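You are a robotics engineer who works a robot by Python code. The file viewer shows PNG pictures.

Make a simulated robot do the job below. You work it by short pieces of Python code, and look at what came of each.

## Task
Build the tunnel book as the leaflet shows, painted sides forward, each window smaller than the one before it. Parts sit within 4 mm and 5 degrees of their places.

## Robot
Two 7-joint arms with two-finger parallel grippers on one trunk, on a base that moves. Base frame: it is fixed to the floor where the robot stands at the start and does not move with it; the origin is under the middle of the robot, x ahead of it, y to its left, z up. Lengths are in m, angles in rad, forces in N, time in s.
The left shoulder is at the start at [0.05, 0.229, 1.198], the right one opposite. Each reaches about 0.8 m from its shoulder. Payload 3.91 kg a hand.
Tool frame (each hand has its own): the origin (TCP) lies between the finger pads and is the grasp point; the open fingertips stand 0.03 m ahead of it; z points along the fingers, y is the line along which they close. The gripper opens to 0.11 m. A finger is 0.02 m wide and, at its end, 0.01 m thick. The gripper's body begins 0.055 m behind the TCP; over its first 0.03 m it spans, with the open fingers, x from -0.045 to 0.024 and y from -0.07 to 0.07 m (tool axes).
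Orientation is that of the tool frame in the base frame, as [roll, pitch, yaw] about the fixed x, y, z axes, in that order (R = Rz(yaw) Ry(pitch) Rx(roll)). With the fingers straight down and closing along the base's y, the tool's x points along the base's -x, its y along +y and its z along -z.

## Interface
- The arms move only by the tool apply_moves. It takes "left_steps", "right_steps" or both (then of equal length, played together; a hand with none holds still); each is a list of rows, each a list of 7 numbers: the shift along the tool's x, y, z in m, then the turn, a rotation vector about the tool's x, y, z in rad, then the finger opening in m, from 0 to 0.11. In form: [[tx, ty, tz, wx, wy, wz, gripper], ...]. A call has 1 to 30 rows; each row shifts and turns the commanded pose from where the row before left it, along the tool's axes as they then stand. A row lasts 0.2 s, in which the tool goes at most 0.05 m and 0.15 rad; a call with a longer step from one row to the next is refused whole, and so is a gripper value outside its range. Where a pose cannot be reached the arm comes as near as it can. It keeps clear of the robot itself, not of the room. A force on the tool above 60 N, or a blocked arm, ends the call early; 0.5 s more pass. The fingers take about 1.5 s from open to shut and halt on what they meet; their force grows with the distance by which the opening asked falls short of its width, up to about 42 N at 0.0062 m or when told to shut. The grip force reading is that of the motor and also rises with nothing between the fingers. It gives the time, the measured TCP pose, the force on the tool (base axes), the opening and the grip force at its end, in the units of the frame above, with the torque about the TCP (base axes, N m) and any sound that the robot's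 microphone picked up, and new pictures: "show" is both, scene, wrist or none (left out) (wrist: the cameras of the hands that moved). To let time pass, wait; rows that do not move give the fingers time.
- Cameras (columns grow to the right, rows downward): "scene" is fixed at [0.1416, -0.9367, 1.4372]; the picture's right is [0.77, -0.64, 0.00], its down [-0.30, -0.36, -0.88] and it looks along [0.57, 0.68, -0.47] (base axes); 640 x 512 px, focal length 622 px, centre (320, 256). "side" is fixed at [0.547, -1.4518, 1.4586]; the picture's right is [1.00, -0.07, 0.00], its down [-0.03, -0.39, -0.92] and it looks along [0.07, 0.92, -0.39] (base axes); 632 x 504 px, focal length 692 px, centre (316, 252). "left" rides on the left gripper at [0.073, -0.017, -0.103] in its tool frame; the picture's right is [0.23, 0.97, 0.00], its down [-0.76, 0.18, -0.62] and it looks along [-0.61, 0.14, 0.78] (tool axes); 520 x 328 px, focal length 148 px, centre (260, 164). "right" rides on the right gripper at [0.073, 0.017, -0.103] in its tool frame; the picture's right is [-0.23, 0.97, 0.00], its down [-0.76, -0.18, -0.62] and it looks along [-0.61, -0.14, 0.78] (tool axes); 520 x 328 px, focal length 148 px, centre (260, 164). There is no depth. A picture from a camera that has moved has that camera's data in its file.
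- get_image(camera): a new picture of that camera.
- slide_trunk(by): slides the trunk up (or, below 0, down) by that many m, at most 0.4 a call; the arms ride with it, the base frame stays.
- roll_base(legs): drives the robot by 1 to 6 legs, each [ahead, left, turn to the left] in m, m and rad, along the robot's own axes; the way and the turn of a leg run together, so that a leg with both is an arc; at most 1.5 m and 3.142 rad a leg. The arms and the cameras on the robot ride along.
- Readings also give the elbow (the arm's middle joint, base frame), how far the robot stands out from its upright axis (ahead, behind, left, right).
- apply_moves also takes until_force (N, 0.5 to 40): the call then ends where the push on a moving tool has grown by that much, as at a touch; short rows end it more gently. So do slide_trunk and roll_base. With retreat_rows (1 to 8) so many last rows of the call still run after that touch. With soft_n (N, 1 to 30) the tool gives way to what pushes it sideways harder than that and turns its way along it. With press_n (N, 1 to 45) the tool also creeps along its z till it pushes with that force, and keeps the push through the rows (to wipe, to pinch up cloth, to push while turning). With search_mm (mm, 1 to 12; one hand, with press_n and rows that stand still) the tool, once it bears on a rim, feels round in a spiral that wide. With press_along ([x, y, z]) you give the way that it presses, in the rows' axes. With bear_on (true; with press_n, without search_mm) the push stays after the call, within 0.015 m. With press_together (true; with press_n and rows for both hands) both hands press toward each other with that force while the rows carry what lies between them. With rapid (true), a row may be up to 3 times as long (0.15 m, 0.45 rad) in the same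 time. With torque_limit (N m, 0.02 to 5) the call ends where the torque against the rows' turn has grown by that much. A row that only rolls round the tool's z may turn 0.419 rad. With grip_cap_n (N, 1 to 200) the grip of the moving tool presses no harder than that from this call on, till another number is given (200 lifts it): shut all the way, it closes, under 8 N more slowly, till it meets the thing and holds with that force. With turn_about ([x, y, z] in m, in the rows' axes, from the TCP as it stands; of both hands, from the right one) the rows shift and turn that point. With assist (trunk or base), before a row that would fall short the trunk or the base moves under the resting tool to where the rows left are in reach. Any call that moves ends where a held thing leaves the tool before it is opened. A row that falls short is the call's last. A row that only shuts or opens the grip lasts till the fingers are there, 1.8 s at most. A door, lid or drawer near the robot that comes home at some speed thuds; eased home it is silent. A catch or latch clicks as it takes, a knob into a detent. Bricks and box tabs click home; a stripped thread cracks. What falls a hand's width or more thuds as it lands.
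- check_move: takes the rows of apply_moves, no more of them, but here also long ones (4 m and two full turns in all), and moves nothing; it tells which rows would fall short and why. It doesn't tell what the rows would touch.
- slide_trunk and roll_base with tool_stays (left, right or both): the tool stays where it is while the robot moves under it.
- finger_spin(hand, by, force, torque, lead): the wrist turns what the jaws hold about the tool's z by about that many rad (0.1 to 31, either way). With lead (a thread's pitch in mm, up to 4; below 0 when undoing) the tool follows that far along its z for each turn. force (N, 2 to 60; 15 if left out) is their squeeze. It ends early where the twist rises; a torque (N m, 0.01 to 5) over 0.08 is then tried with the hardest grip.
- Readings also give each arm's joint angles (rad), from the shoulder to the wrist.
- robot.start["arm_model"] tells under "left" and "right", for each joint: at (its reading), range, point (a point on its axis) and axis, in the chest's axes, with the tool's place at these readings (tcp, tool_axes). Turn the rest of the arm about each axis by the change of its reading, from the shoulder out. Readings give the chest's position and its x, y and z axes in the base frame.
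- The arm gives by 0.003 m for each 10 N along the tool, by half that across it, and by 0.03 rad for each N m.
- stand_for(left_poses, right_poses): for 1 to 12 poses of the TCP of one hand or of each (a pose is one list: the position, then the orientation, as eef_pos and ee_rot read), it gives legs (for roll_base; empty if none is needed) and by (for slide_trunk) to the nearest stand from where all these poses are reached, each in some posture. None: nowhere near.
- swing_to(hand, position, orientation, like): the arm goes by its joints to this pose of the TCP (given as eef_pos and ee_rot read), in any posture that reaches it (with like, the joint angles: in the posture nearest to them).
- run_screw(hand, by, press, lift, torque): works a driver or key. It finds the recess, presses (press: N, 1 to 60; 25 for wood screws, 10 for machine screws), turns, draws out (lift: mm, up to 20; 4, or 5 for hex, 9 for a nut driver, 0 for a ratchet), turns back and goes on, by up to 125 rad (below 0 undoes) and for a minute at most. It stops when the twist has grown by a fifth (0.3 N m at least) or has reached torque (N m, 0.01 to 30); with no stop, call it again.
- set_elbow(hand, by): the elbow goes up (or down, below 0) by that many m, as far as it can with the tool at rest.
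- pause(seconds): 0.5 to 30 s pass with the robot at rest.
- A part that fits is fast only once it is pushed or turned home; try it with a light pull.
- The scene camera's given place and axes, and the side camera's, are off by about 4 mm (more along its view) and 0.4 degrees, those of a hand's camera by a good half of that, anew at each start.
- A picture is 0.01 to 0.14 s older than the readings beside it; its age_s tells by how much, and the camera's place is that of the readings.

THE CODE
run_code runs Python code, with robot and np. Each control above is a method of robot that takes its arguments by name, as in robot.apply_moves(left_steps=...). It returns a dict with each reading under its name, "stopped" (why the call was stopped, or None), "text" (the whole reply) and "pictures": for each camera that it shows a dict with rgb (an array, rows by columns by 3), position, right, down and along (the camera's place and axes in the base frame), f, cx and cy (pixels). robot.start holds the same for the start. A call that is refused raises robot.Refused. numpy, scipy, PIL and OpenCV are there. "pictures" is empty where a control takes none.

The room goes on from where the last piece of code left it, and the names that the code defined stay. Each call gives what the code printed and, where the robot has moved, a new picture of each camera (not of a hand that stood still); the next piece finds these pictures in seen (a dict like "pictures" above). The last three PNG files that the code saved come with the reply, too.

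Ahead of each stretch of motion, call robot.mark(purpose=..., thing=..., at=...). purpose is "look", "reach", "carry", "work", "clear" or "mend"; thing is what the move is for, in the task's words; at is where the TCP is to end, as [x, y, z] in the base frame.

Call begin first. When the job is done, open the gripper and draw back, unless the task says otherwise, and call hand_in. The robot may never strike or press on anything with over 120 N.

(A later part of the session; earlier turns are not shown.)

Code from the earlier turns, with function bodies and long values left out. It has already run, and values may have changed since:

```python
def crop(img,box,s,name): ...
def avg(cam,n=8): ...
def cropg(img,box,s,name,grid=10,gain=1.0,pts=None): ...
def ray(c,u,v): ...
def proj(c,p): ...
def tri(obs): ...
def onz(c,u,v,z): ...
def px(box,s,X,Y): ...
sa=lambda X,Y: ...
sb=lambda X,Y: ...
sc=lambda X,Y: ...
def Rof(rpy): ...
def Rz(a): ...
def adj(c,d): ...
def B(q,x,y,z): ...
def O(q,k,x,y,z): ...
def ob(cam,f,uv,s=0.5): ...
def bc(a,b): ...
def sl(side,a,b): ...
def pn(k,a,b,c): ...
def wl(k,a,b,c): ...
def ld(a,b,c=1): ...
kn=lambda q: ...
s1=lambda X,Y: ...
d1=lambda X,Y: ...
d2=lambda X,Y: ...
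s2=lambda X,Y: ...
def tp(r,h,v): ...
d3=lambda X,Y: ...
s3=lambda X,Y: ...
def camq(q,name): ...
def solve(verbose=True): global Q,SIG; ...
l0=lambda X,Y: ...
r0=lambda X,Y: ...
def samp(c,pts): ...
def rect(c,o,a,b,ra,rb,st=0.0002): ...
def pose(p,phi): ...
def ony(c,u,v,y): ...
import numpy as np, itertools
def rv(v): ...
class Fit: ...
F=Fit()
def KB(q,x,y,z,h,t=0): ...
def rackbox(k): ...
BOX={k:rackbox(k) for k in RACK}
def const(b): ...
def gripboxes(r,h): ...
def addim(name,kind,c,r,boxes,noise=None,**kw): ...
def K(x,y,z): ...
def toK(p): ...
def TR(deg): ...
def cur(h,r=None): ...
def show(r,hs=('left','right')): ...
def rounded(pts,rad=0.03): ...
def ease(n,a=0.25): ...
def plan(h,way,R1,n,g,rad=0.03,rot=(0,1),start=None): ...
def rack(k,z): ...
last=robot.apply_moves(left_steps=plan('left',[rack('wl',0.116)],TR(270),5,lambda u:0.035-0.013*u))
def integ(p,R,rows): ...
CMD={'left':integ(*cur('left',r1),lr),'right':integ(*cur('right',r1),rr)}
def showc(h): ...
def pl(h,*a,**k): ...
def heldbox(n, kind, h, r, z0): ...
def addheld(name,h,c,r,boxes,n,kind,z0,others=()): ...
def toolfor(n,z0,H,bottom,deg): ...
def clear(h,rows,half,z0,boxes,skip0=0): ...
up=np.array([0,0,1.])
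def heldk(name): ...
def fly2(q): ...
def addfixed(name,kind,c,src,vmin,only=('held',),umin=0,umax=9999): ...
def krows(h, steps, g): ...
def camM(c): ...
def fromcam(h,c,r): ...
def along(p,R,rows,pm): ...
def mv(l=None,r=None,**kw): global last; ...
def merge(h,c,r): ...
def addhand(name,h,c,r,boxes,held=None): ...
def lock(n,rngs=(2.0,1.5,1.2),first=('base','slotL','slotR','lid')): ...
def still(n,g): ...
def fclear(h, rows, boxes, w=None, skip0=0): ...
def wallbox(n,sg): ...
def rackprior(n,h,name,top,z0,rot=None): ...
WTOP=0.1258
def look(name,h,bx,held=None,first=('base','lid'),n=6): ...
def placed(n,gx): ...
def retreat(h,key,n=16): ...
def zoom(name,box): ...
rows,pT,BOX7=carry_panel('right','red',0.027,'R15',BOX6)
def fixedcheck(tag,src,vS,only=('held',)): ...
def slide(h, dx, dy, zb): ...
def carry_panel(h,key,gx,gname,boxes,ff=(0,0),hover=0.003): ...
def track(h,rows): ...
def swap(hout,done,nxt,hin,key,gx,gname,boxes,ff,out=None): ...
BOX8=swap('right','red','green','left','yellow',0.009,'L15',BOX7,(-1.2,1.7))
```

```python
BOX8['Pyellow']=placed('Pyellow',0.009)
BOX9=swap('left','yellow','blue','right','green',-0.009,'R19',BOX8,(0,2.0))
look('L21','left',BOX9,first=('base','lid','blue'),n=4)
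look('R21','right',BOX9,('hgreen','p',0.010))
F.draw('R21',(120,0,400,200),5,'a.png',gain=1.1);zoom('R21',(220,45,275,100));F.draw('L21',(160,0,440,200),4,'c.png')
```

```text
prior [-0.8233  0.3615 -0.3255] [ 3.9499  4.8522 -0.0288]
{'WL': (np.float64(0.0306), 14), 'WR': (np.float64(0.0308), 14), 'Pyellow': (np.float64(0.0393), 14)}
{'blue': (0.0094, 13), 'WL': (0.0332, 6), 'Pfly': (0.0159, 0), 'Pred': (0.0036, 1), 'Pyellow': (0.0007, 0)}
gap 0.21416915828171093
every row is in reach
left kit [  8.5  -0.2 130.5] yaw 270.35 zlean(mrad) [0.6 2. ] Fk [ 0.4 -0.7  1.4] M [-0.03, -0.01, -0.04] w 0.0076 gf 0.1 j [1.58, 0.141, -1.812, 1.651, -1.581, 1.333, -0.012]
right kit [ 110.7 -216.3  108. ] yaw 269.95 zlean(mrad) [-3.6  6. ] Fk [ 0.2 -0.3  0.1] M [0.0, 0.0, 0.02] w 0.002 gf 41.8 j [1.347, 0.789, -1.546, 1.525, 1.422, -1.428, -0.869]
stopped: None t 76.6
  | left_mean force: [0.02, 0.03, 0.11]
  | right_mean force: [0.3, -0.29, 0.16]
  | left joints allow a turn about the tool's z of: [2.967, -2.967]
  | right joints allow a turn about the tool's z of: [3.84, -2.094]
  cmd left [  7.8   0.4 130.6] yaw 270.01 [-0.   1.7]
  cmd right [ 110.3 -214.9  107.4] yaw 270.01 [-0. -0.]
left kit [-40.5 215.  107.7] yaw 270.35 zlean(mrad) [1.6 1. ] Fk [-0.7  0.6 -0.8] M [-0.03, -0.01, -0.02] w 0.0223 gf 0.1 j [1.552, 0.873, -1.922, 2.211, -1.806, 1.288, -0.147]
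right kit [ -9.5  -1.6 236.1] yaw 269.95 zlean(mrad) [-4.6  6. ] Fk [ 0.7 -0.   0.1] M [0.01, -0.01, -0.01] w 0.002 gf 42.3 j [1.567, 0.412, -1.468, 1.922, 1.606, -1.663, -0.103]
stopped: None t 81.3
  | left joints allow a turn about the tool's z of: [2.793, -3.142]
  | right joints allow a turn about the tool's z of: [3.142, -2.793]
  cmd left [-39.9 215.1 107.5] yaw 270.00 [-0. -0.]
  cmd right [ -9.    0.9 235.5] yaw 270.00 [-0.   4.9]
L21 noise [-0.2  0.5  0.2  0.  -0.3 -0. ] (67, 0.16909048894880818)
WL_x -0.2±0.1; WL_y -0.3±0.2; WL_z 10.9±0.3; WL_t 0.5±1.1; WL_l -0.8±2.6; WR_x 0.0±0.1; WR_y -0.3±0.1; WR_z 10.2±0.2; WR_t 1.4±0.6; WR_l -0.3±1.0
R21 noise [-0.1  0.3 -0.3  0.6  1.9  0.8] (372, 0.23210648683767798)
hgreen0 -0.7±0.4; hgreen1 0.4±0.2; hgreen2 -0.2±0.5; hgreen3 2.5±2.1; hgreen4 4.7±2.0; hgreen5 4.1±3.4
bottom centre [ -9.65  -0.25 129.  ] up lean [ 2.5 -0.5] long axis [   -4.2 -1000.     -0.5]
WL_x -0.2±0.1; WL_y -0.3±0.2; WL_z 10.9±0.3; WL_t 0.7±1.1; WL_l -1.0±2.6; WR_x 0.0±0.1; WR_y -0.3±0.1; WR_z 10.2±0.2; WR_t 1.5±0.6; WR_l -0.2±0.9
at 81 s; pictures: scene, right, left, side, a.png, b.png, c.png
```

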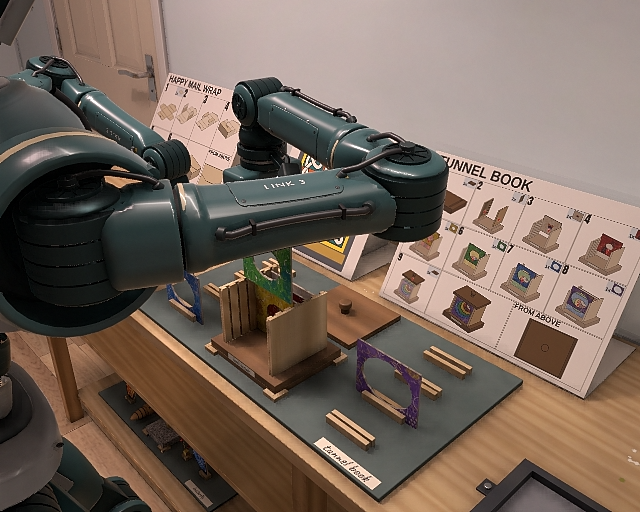

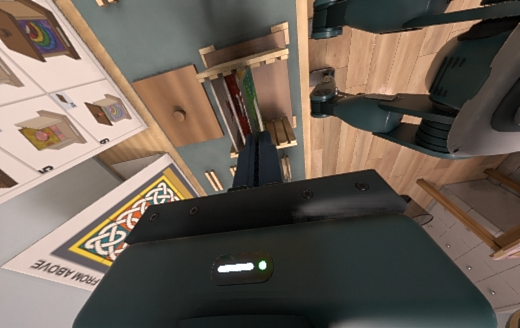

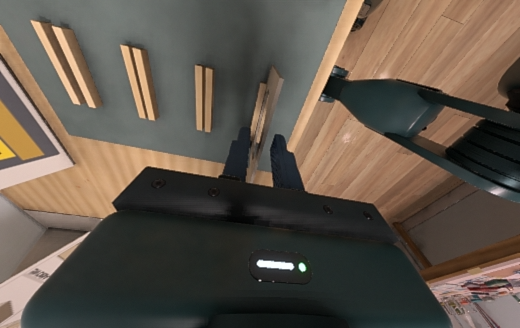

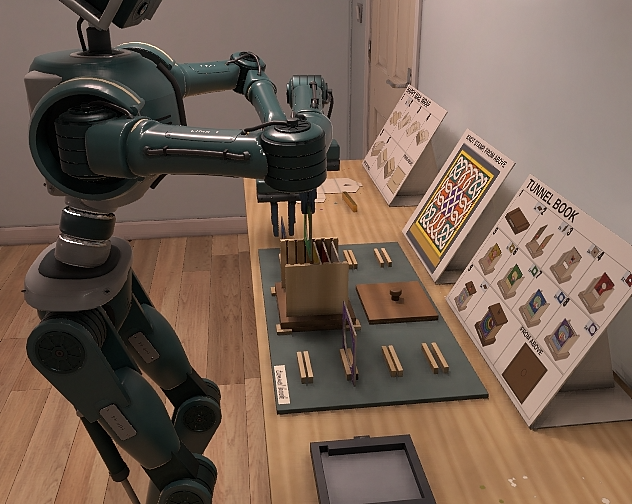

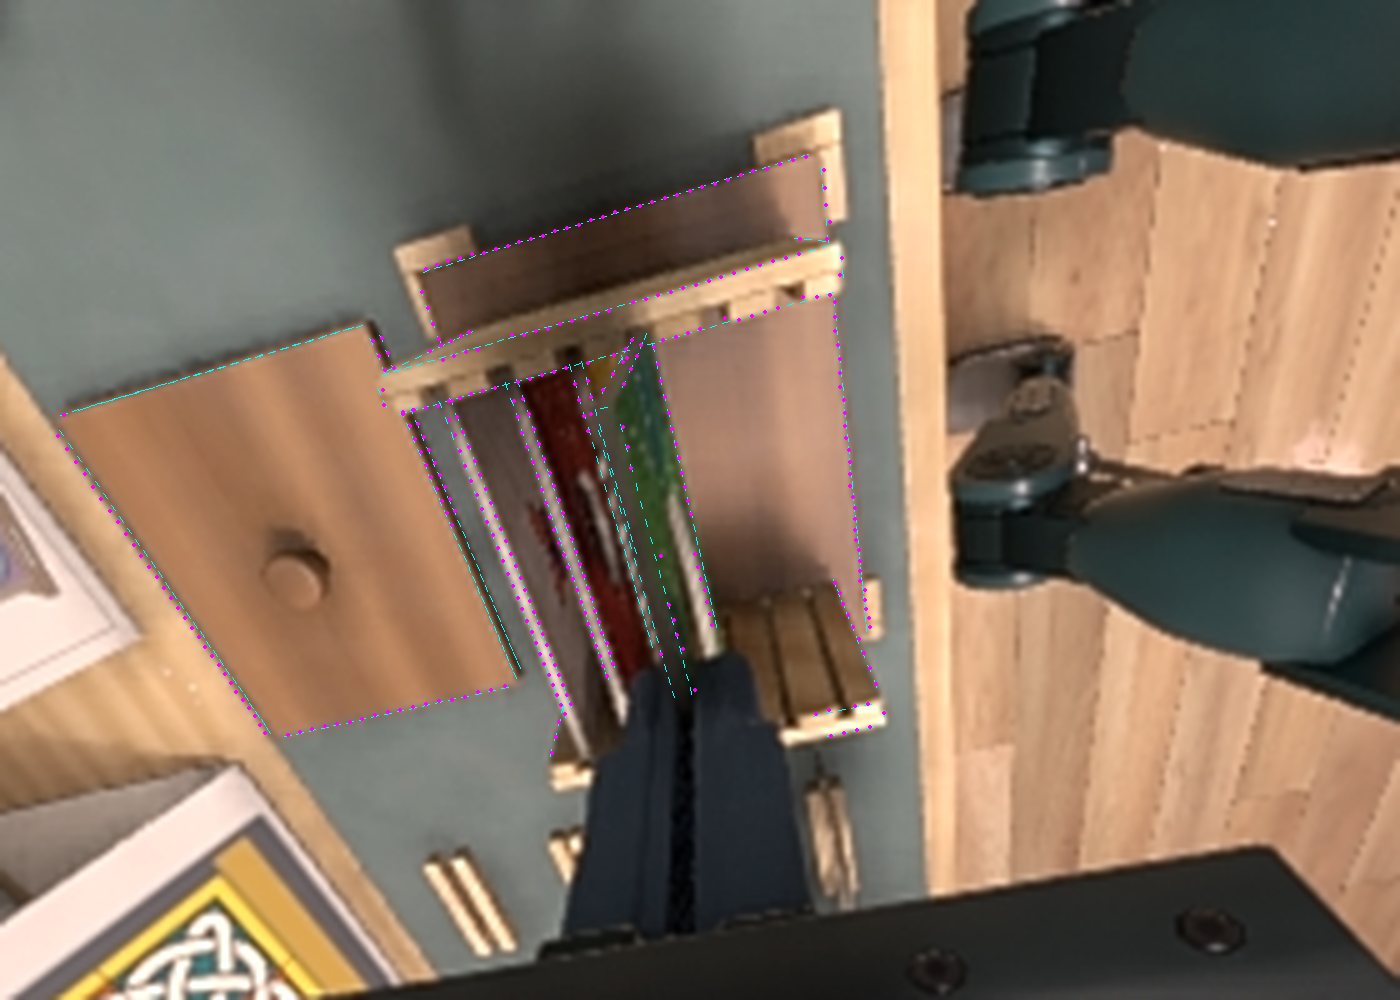

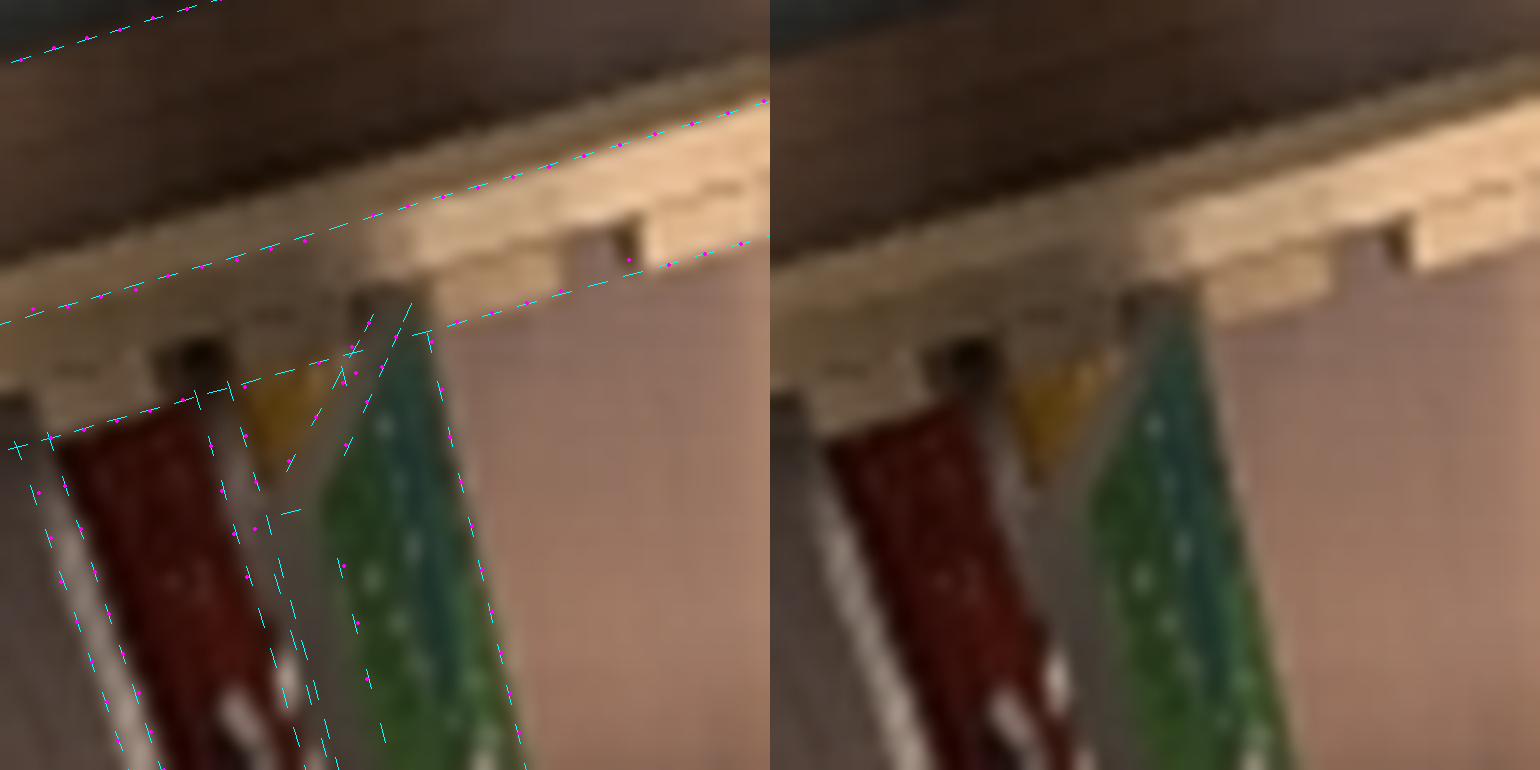

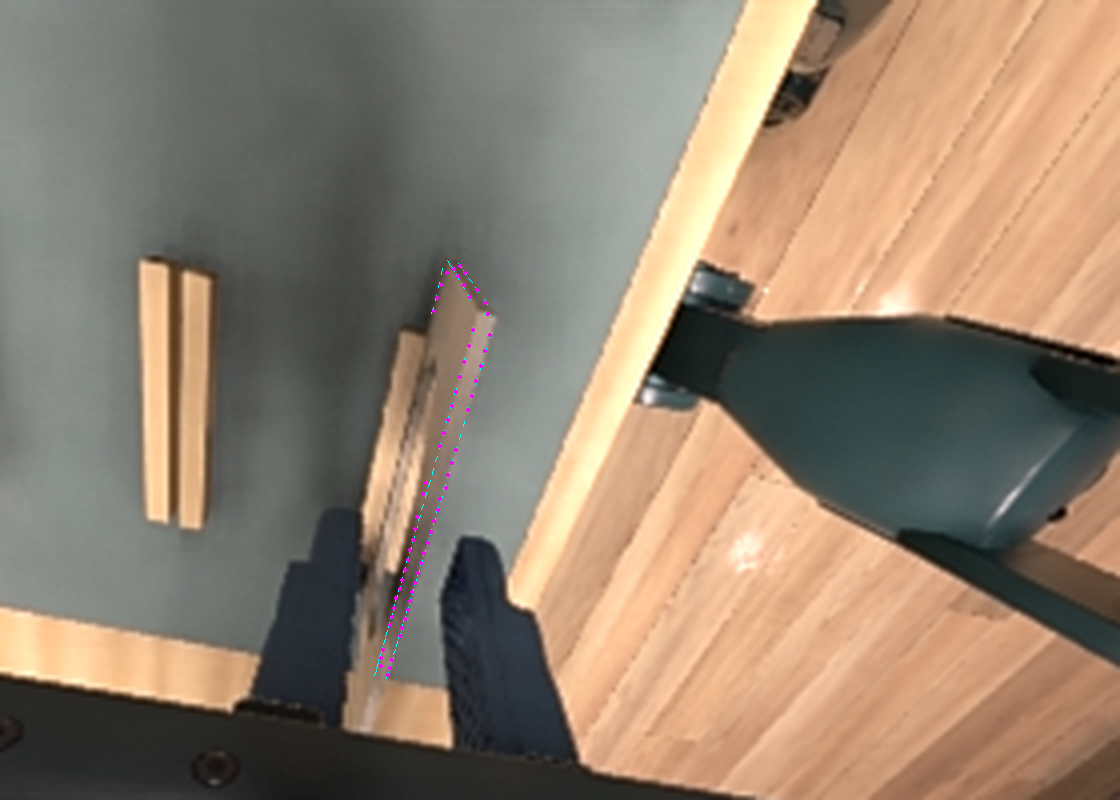

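```python
robot.mark(purpose='carry',thing='green panel',at=[float(x) for x in K(-0.009,0,0.129)])
mv(r=slide('right',0.5,-0.1,129.0),until_force=4)
look('R22','right',BOX9,('hgreen','p',0.010),n=4)
F.draw('R22',(120,0,400,200),5,'a.png',gain=1.1)
```

```text
right kit [ -9.5  -0.6 128.5] yaw 270.05 zlean(mrad) [-3.6  6. ] Fk [0.2 0.2 0.3] M [-0.03, -0.03, 0.02] w 0.002 gf 42.2 j [1.405, 0.41, -1.63, 1.895, 1.389, -1.497, -0.119]
stopped: stopped in row 28 (right hand): the force on the tool changed by as much as was asked; the commanded pose now lies on the row's line, as far along as the tool got t 87.6
  | right joints allow a turn about the tool's z of: [3.316, -2.793]
  | stopped in row 28 (right hand): the force on the tool changed by as much as was asked; the commanded pose now lies on the row's line, as far along as the tool got
  cmd right [ -8.6   0.9 128.5] yaw 269.99 [0.  4.9]
R22 noise [ 0.2 -0.3 -0.   1.6  0.1 -0.1] (486, 0.2157361913726945)
hgreen0 -0.8±0.4; hgreen1 0.1±0.2; hgreen2 -0.3±0.5; hgreen3 0.9±1.8; hgreen4 4.7±2.0; hgreen5 4.7±3.3
bottom centre [-9.27  0.1  21.88] up lean [ 1.9 -0.6] long axis [   -3.5 -1000.     -0.5]
WL_x -0.2±0.1; WL_y -0.3±0.2; WL_z 10.9±0.3; WL_t 0.7±1.0; WL_l -0.6±2.6; WR_x 0.0±0.1; WR_y -0.3±0.1; WR_z 10.2±0.2; WR_t 1.7±0.5; WR_l 0.3±0.9
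at 88 s; pictures: scene, right, side, a.png
```

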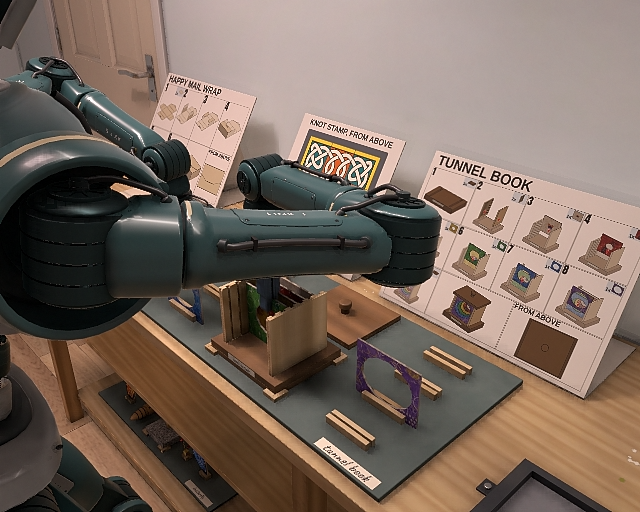

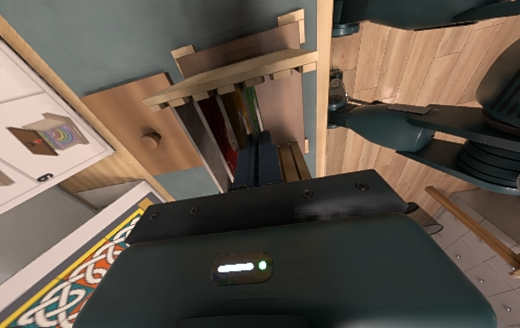

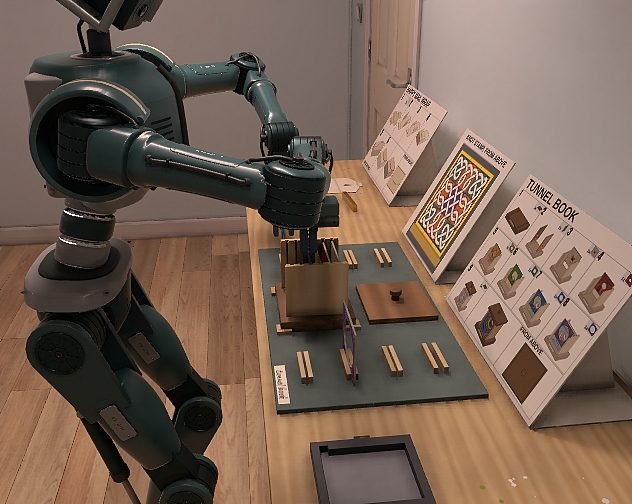

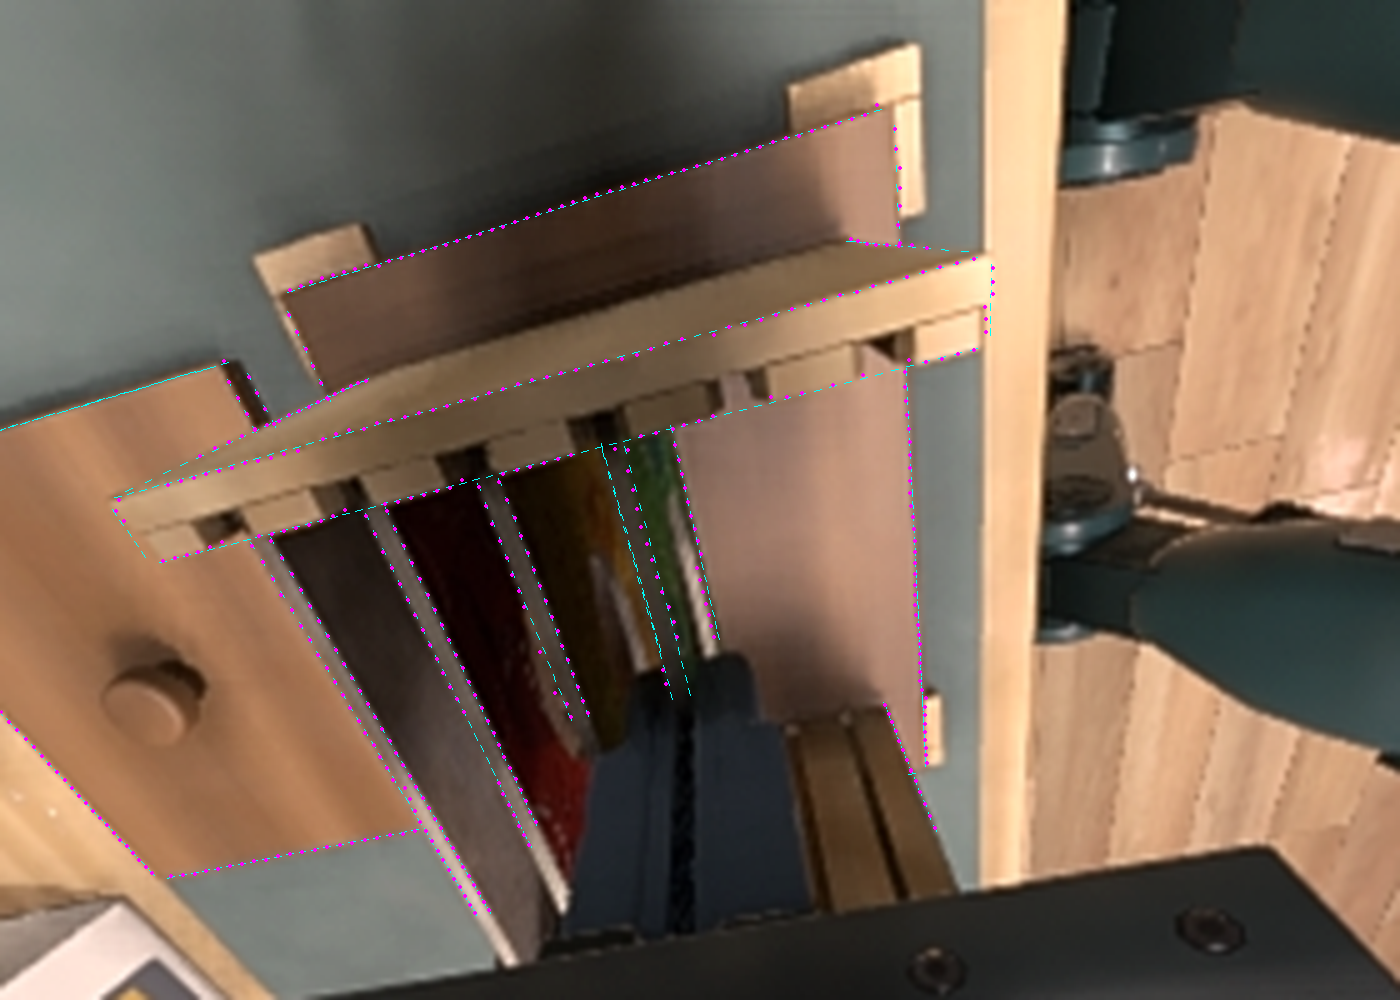

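```python
BOX9['Pgreen']=placed('Pgreen',-0.009)
BOX10=swap('right','green','purple','left','blue',-0.027,'L21',BOX9,(-1.1,1.4))
look('R23','right',BOX10,first=('base','lid','purple'),n=4)
look('L23','left',BOX10,('hblue','p',0.010))
F.draw('L23',(140,0,420,200),5,'a.png',gain=1.1);zoom('L23',(245,45,300,100));F.draw('R23',(160,0,440,200),4,'c.png')
```

```text
prior [-0.1549 -0.3422 -0.0183] [-1.9717  0.5187  5.8598]
{'WL': (np.float64(0.0288), 14), 'WR': (np.float64(0.0297), 14), 'Pgreen': (np.float64(0.0397), 14)}
{'purple': (0.0094, 13), 'WR': (0.0326, 6), 'Pfly': (0.0315, 0), 'Pred': (0.0132, 0), 'Pyellow': (0.0024, 0), 'Pgreen': (0.0014, 0)}
gap 0.21427418493834915
every row is in reach
left kit [-40.7 215.  107.7] yaw 270.34 zlean(mrad) [0.6 1. ] Fk [-0.9  0.2  0.5] M [0.01, -0.02, 0.0] w 0.0021 gf 41.9 j [1.559, 0.874, -1.918, 2.217, -1.798, 1.293, -0.148]
right kit [ -9.5  -0.6 128.4] yaw 270.05 zlean(mrad) [-3.6  6. ] Fk [-0.2  1.  -0.5] M [0.01, -0.03, -0.03] w 0.0083 gf 0.0 j [1.405, 0.41, -1.63, 1.895, 1.389, -1.497, -0.119]
stopped: None t 88.3
  | left_mean force: [-0.05, 0.17, 0.14]
  | right_mean force: [0.02, 0.13, 0.25]
  | left joints allow a turn about the tool's z of: [2.793, -3.142]
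  | right joints allow a turn about the tool's z of: [3.316, -2.793]
  cmd left [-39.9 215.2 107.4] yaw 269.99 [-0. -0.]
  cmd right [ -8.5   0.9 128.5] yaw 269.99 [0.  4.9]
left kit [-27.6   0.1 235.5] yaw 270.34 zlean(mrad) [0.6 1. ] Fk [-0.1 -0.1 -0.4] M [-0.01, 0.02, 0.02] w 0.0021 gf 41.9 j [1.785, 0.171, -1.679, 1.803, -1.382, 1.454, 0.087]
right kit [  35.5 -218.2  107. ] yaw 270.11 zlean(mrad) [-5.6  7. ] Fk [ 0.6 -0.   0.4] M [-0.03, 0.0, -0.03] w 0.0219 gf 0.0 j [1.354, 0.969, -1.609, 1.862, 1.398, -1.398, -0.705]
stopped: None t 93.0
  | left joints allow a turn about the tool's z of: [2.967, -3.84]
  | right joints allow a turn about the tool's z of: [3.665, -2.269]
  cmd left [-28.1   1.  235.8] yaw 270.00 [0.  0.5]
  cmd right [  35.2 -214.9  107.5] yaw 270.00 [-0. -0.]
R23 noise [-0.2 -0.5 -0.1 -0.1 -0.   0.2] (58, 0.2358055648536287)
WL_x -0.2±0.1; WL_y -0.3±0.2; WL_z 10.9±0.3; WL_t 0.8±1.0; WL_l -0.6±2.6; WR_x 0.0±0.1; WR_y -0.3±0.1; WR_z 10.2±0.2; WR_t 1.7±0.5; WR_l 0.3±0.9
L23 noise [-0.7 -0.1  0.3  0.1 -0.2  0. ] (582, 0.18422379136040254)
hblue0 -0.3±0.2; hblue1 0.2±0.2; hblue2 0.0±0.5; hblue3 -4.4±2.2; hblue4 0.2±1.9; hblue5 -0.5±3.3
bottom centre [-28.55   0.25 128.17] up lean [2.8 0.3] long axis [    7.1 -1000.      0.3]
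WL_x -0.2±0.1; WL_y -0.3±0.2; WL_z 10.9±0.3; WL_t 0.9±1.0; WL_l -0.5±2.5; WR_x 0.0±0.1; WR_y -0.3±0.1; WR_z 10.1±0.2; WR_t 1.8±0.5; WR_l 0.3±0.8
at 93 s; pictures: scene, right, left, side, a.png, b.png, c.png
```

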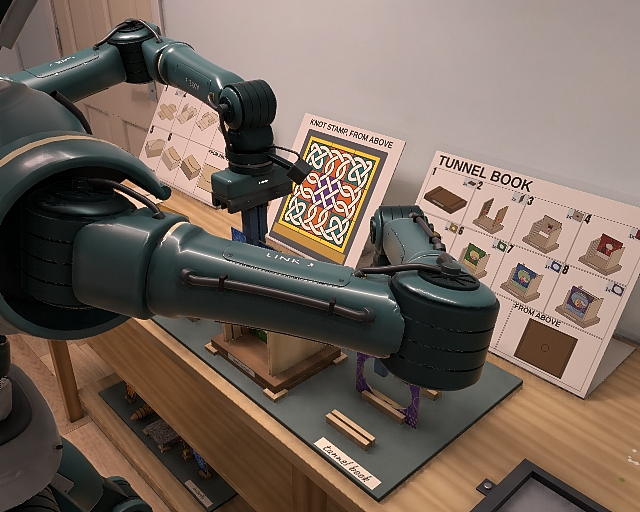

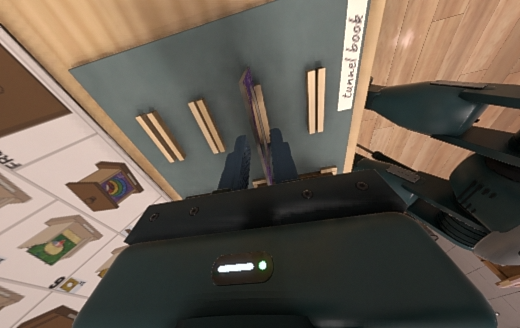

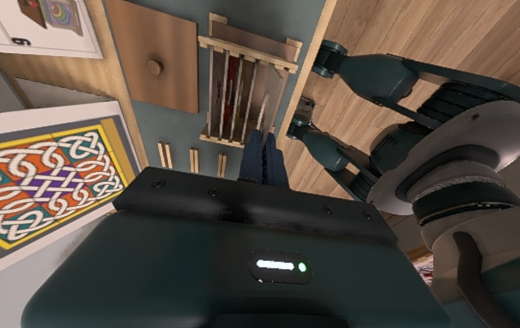

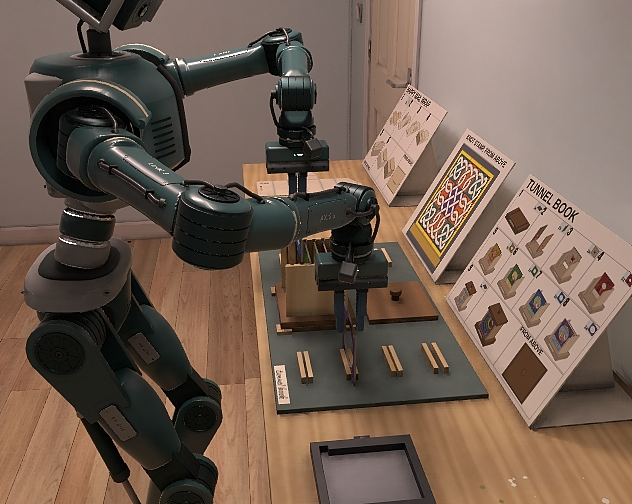

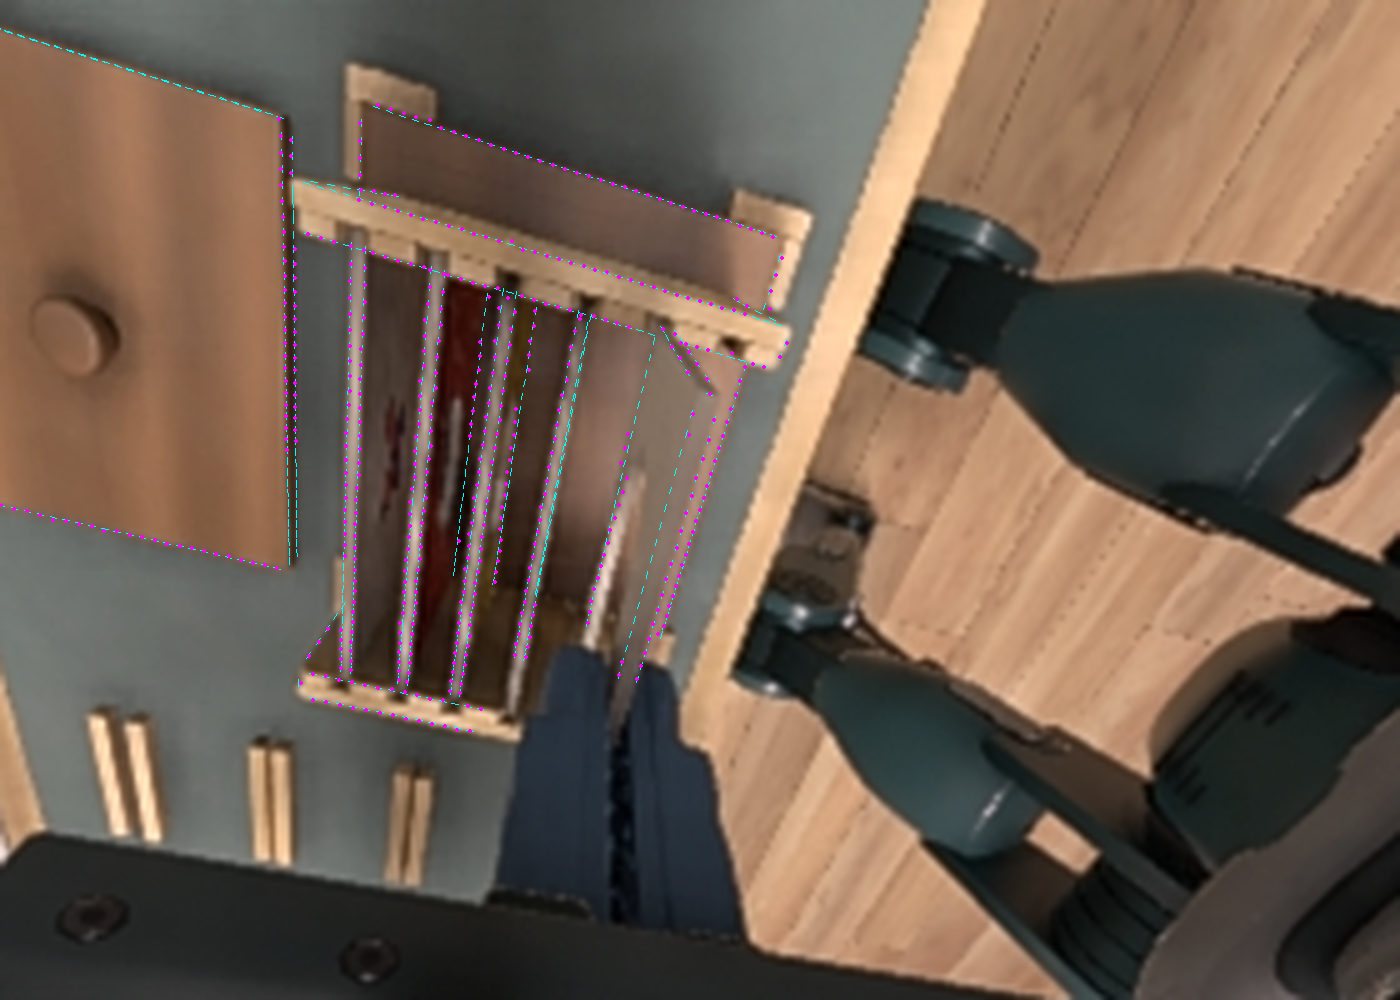

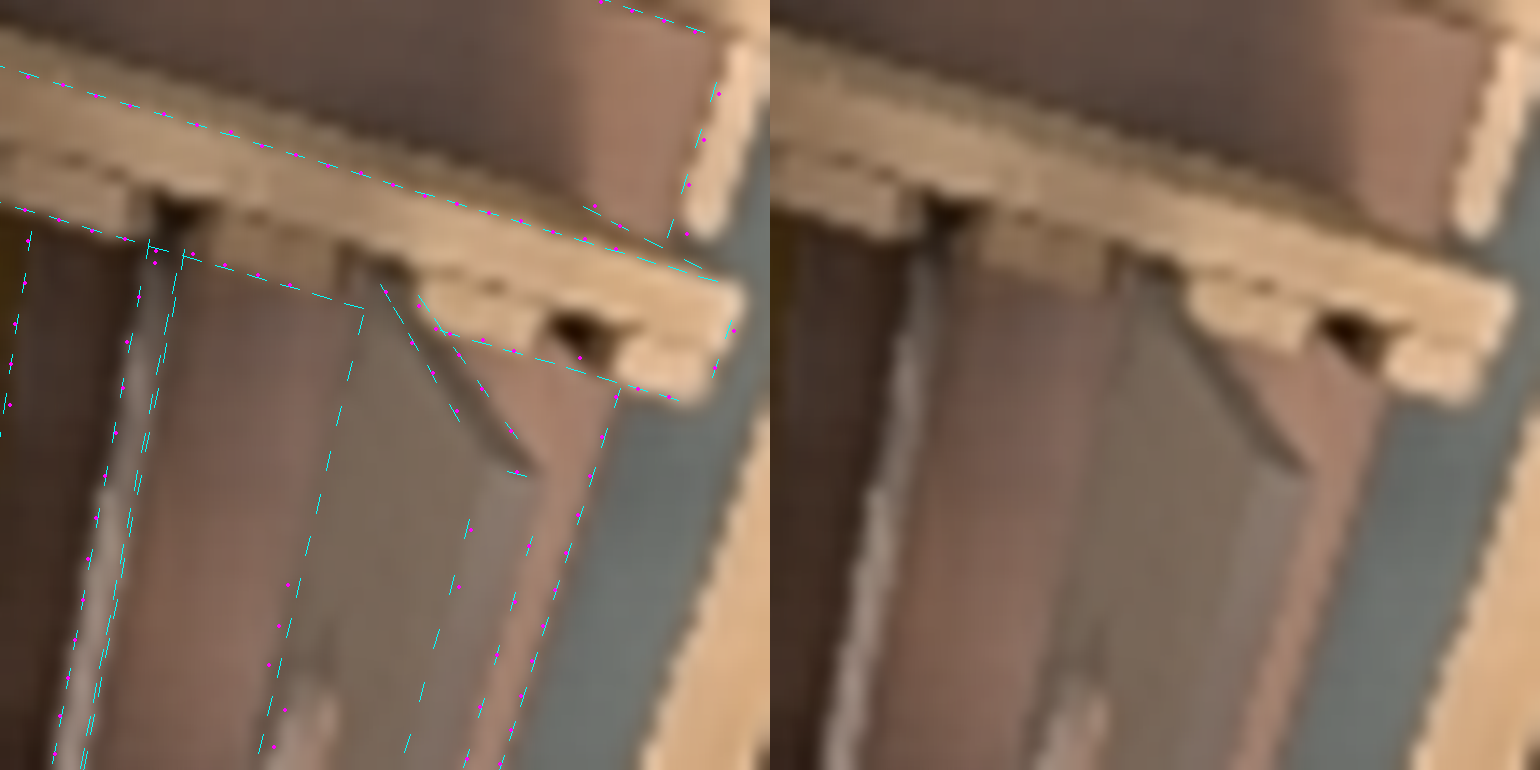

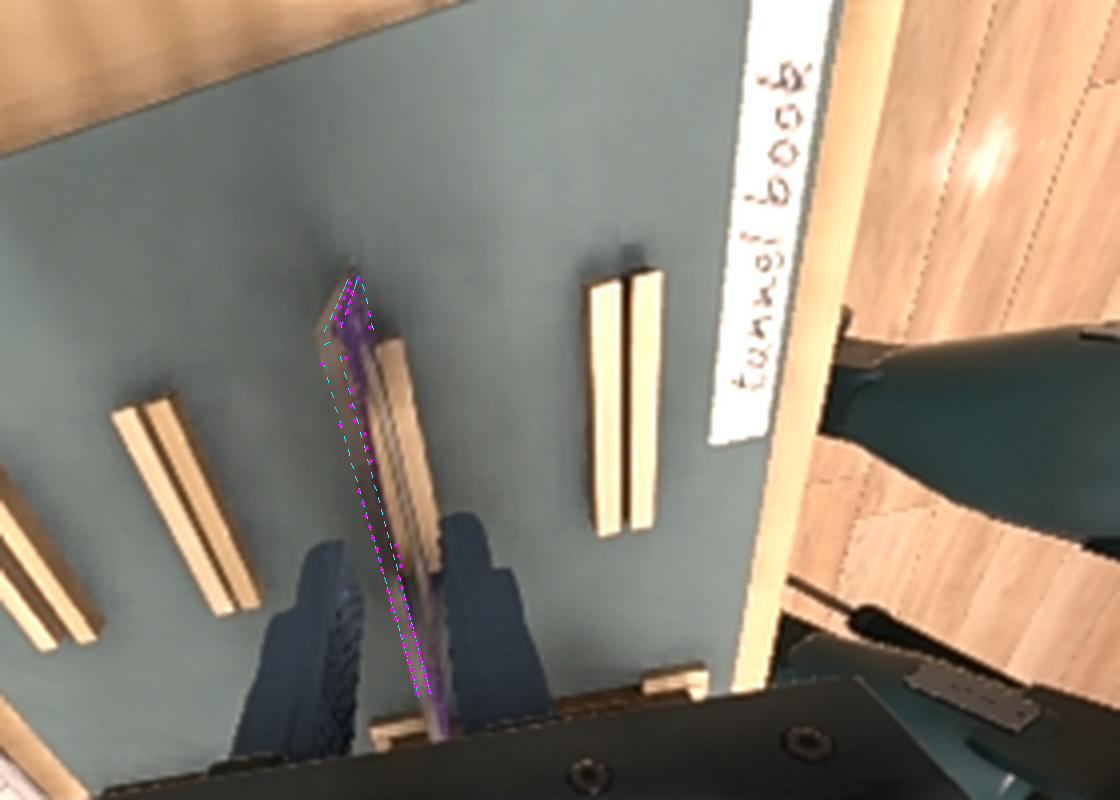

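```python
robot.mark(purpose='carry',thing='blue panel',at=[float(x) for x in K(-0.027,0,0.129)])
mv(l=slide('left',1.0,-0.5,128.2),until_force=4)
look('L24','left',BOX10,('hblue','p',0.010),n=4)
F.draw('L24',(120,0,400,200),5,'a.png',gain=1.1)
cropg(F.im['R23']['c']['rgb'],(220,55,290,125),12,'b.png',gain=1.5)
print(toK(F.im['R23']['r']['right_eef_pos'])*1000, toK(last['right_eef_pos'])*1000)
```

```text
left kit [-26.8  -0.4 129.2] yaw 270.34 zlean(mrad) [0.6 1. ] Fk [ 0.7  0.1 -0.5] M [0.04, 0.0, -0.01] w 0.0021 gf 42.1 j [1.616, 0.134, -1.857, 1.773, -1.583, 1.288, 0.112]
stopped: stopped in row 28 (left hand): the force on the tool changed by as much as was asked; the commanded pose now lies on the row's line, as far along as the tool got t 99.3
  | left joints allow a turn about the tool's z of: [2.967, -2.793]
  | stopped in row 28 (left hand): the force on the tool changed by as much as was asked; the commanded pose now lies on the row's line, as far along as the tool got
  cmd left [-27.1   0.5 129.2] yaw 270.00 [0.  0.5]
L24 noise [-0.3  0.2 -0.6 -0.1  1.5  0.9] (620, 0.23357844197450361)
hblue0 -0.3±0.2; hblue1 0.1±0.2; hblue2 0.1±0.5; hblue3 -8.2±1.7; hblue4 0.0±1.9; hblue5 -0.7±2.8
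bottom centre [-28.17  -0.06  21.41] up lean [8.5 0.2] long axis [    6.9 -1000.      0.1]
WL_x -0.2±0.1; WL_y -0.3±0.2; WL_z 10.9±0.3; WL_t 1.0±1.0; WL_l -0.7±2.5; WR_x 0.0±0.1; WR_y -0.3±0.1; WR_z 10.2±0.2; WR_t 1.9±0.5; WR_l 0.5±0.8
[  35.8573 -217.5798  106.4819] [  35.3705 -218.1761  106.9107]
at 99 s; pictures: scene, left, side, a.png, b.png
```

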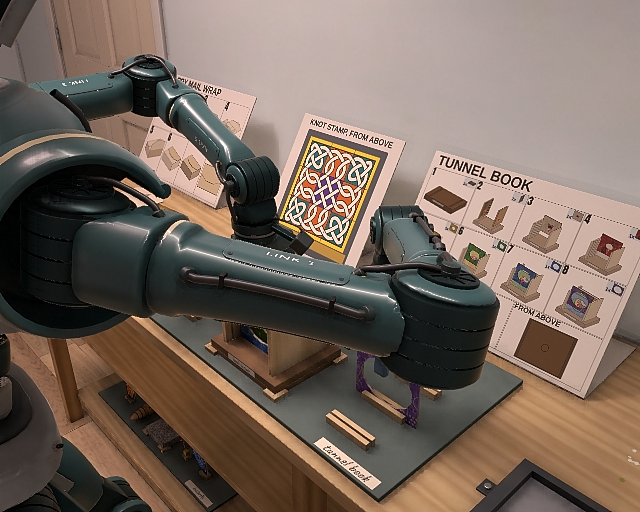

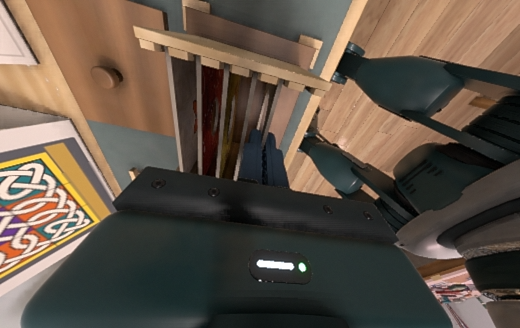

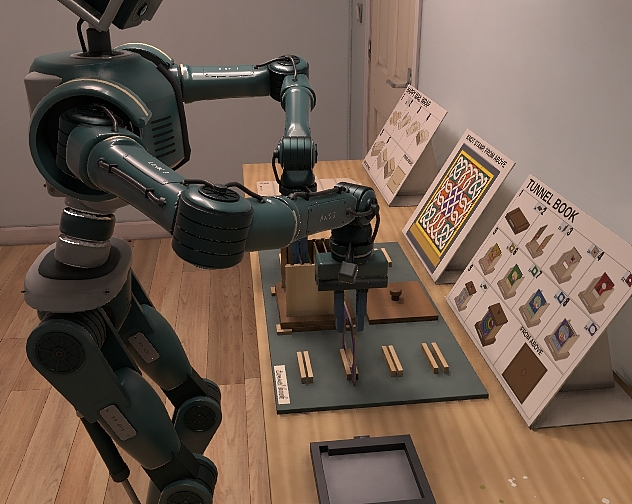

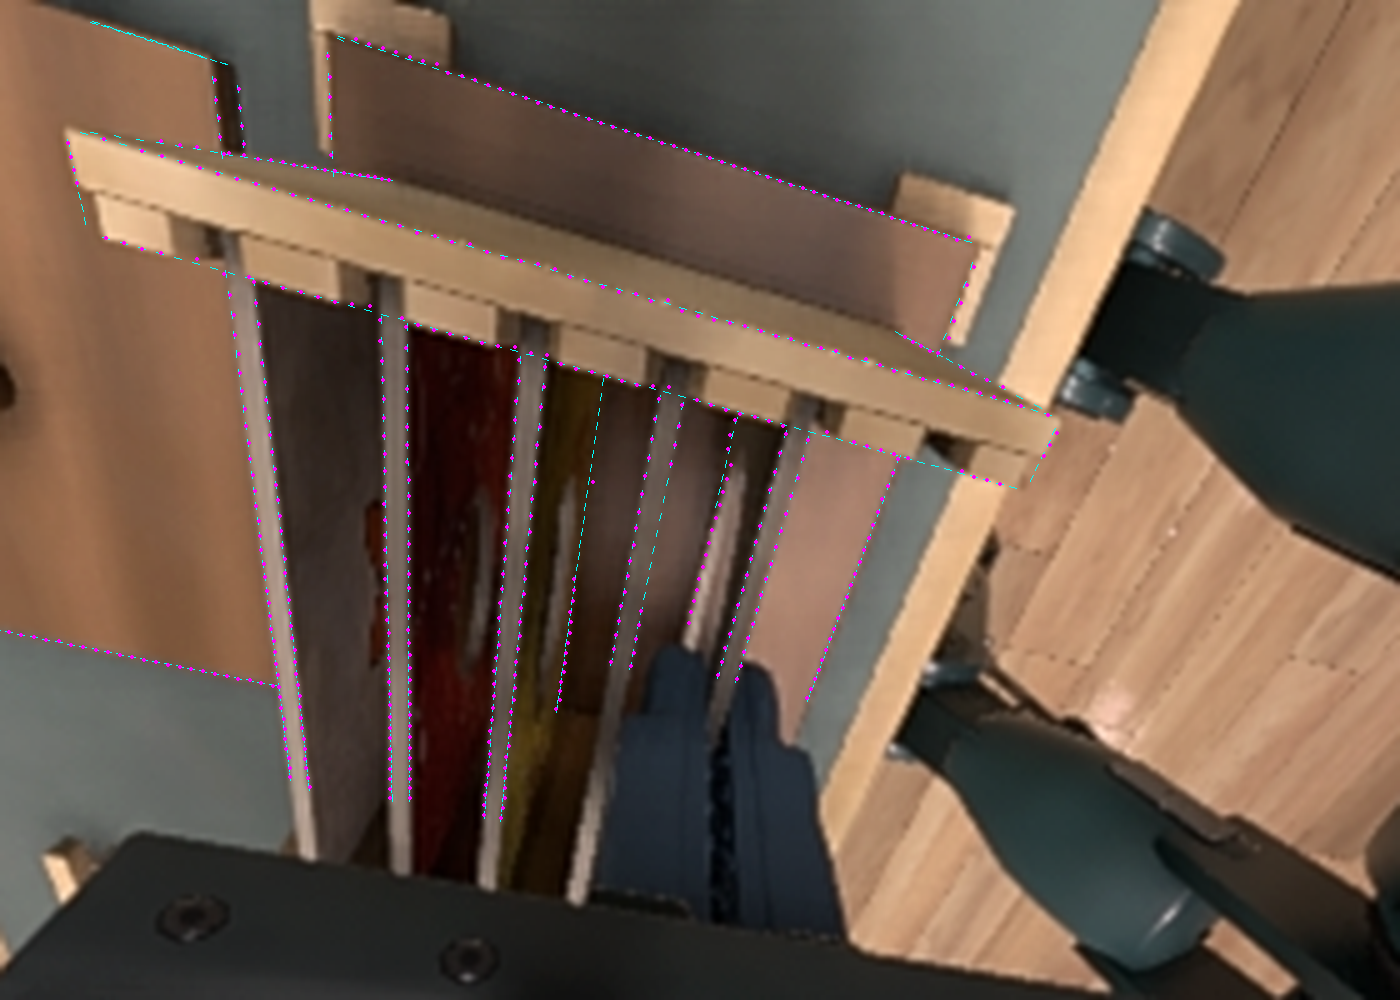

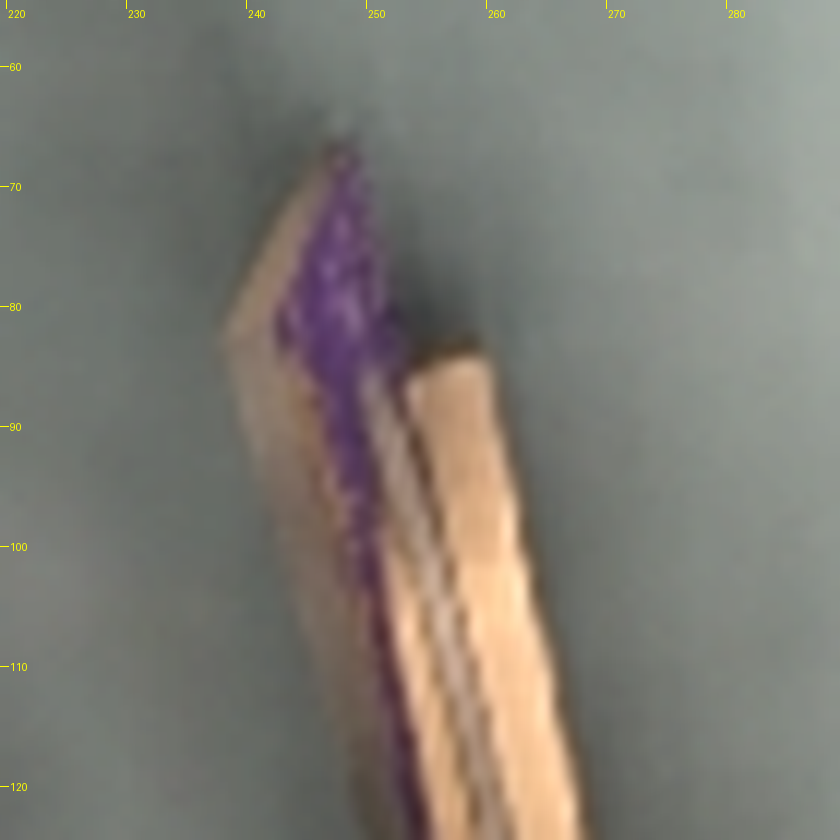

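```python
def bp(f,s): 
    def g(q):
        c,R,h=f(q);return c+R@(h*np.array(s))
    return g
I=F.im['R23'];I['obs']={};I['pts']=[(bp(BOX['purple'],(1,-1,1)),np.array([238.2,82.0]),0.4),(bp(BOX['purple'],(-1,-1,1)),np.array([242.3,80.8]),0.4),(bp(BOX['purple'],(-1,-1,-1)),np.array([248.6,65.8]),0.5)]
F.solve(3,names=['R23'],free=lambda k:k.startswith('nR23'));F.measure('R23',1.0);F.solve(2);F.rep([f'nR23_{i}' for i in range(6)])
BOX10['Pblue']=placed('Pblue',-0.027)
p0=CMD['left'][0];prest=K(-0.03,0.25,0.22)
orow=pl('left',[p0+up*0.07,prest],TR(270),14,lambda u:0.007 if u<0.2 else 0.11,rad=0.03)
BOX11=swap('left','blue',None,'right','purple',-0.045,'R23',BOX10,(0.4,1.9),out=(orow,prest))
look('R25','right',BOX11,('hpurple','p',0.010))
F.draw('R25',(100,0,380,200),5,'a.png',gain=1.1);zoom('R25',(220,45,275,100))
```

```text
nR23_0 -0.4±0.2; nR23_1 1.2±0.3; nR23_2 0.1±0.5; nR23_3 0.2±1.0; nR23_4 0.2±1.0; nR23_5 -0.3±1.0
prior [-1.2801  0.2161 -0.2654] [5.6004 7.2268 1.9637]
{'WL': (np.float64(0.0298), 14), 'WR': (np.float64(0.0297), 14), 'Pblue': (np.float64(0.0386), 14)}
{'Pfly': (0.0279, 3), 'Pred': (0.027, 3), 'Pyellow': (0.0148, 0), 'Pgreen': (0.0028, 1), 'Pblue': (0.0017, 0)}
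gap 0.2154290887605316
every row is in reach
left kit [-26.7  -0.4 129.1] yaw 270.34 zlean(mrad) [0.6 1. ] Fk [-0.2 -0.1 -0.1] M [0.01, 0.03, 0.02] w 0.0062 gf 0.1 j [1.616, 0.134, -1.855, 1.773, -1.583, 1.288, 0.112]
right kit [  35.3 -218.1  107. ] yaw 270.11 zlean(mrad) [-5.6  9. ] Fk [ 0.5 -0.6  0.9] M [0.0, 0.04, 0.0] w 0.0021 gf 42.1 j [1.353, 0.969, -1.609, 1.861, 1.396, -1.395, -0.707]
stopped: None t 99.8
  | left_mean force: [-0.48, -0.26, 0.0]
  | right_mean force: [-0.26, 0.44, -0.02]
  | left joints allow a turn about the tool's z of: [2.967, -2.793]
  | right joints allow a turn about the tool's z of: [3.665, -2.269]
  cmd left [-27.2   0.5 129.2] yaw 270.00 [0.  0.5]
  cmd right [  35.1 -214.9  107.5] yaw 270.00 [-0. -0.]
left kit [-30.5 249.  218.9] yaw 270.22 zlean(mrad) [ 0.6 -1. ] Fk [ 1.   0.3 -1.1] M [0.01, 0.04, 0.01] w 0.1099 gf 0.0 j [1.84, 1.03, -1.812, 2.255, -1.47, 1.475, -0.319]
right kit [-45.3  -3.  235.1] yaw 270.05 zlean(mrad) [-4.6 17. ] Fk [-0.2 -0.3 -0.6] M [0.0, 0.02, 0.02] w 0.0019 gf 42.2 j [1.616, 0.442, -1.503, 2.053, 1.653, -1.613, 0.0]
stopped: None t 104.3
  | left joints allow a turn about the tool's z of: [2.618, -3.316]
  | right joints allow a turn about the tool's z of: [2.967, -2.967]
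  cmd left [-30. 250. 220.] yaw 270.00 [0. 0.]
  cmd right [-44.6   0.4 235.5] yaw 270.00 [-0.   7.2]
R25 noise [0.6 0.3 0.4 0.9 2.3 0.6] (451, 0.2857040146497473)
hpurple0 -1.3±0.3; hpurple1 -0.1±0.2; hpurple2 -0.2±0.5; hpurple3 7.5±2.1; hpurple4 7.0±2.0; hpurple5 1.9±3.2
bottom centre [-43.85  -0.17 129.07] up lean [-1.6 -9.2] long axis [   -0.4 -1000.     -9.2]
WL_x -0.2±0.1; WL_y -0.3±0.2; WL_z 10.9±0.3; WL_t 0.7±1.0; WL_l -0.9±2.5; WR_x -0.0±0.1; WR_y -0.3±0.1; WR_z 10.2±0.2; WR_t 1.9±0.5; WR_l 0.7±0.8
at 104 s; pictures: scene, right, left, side, a.png, b.png
```

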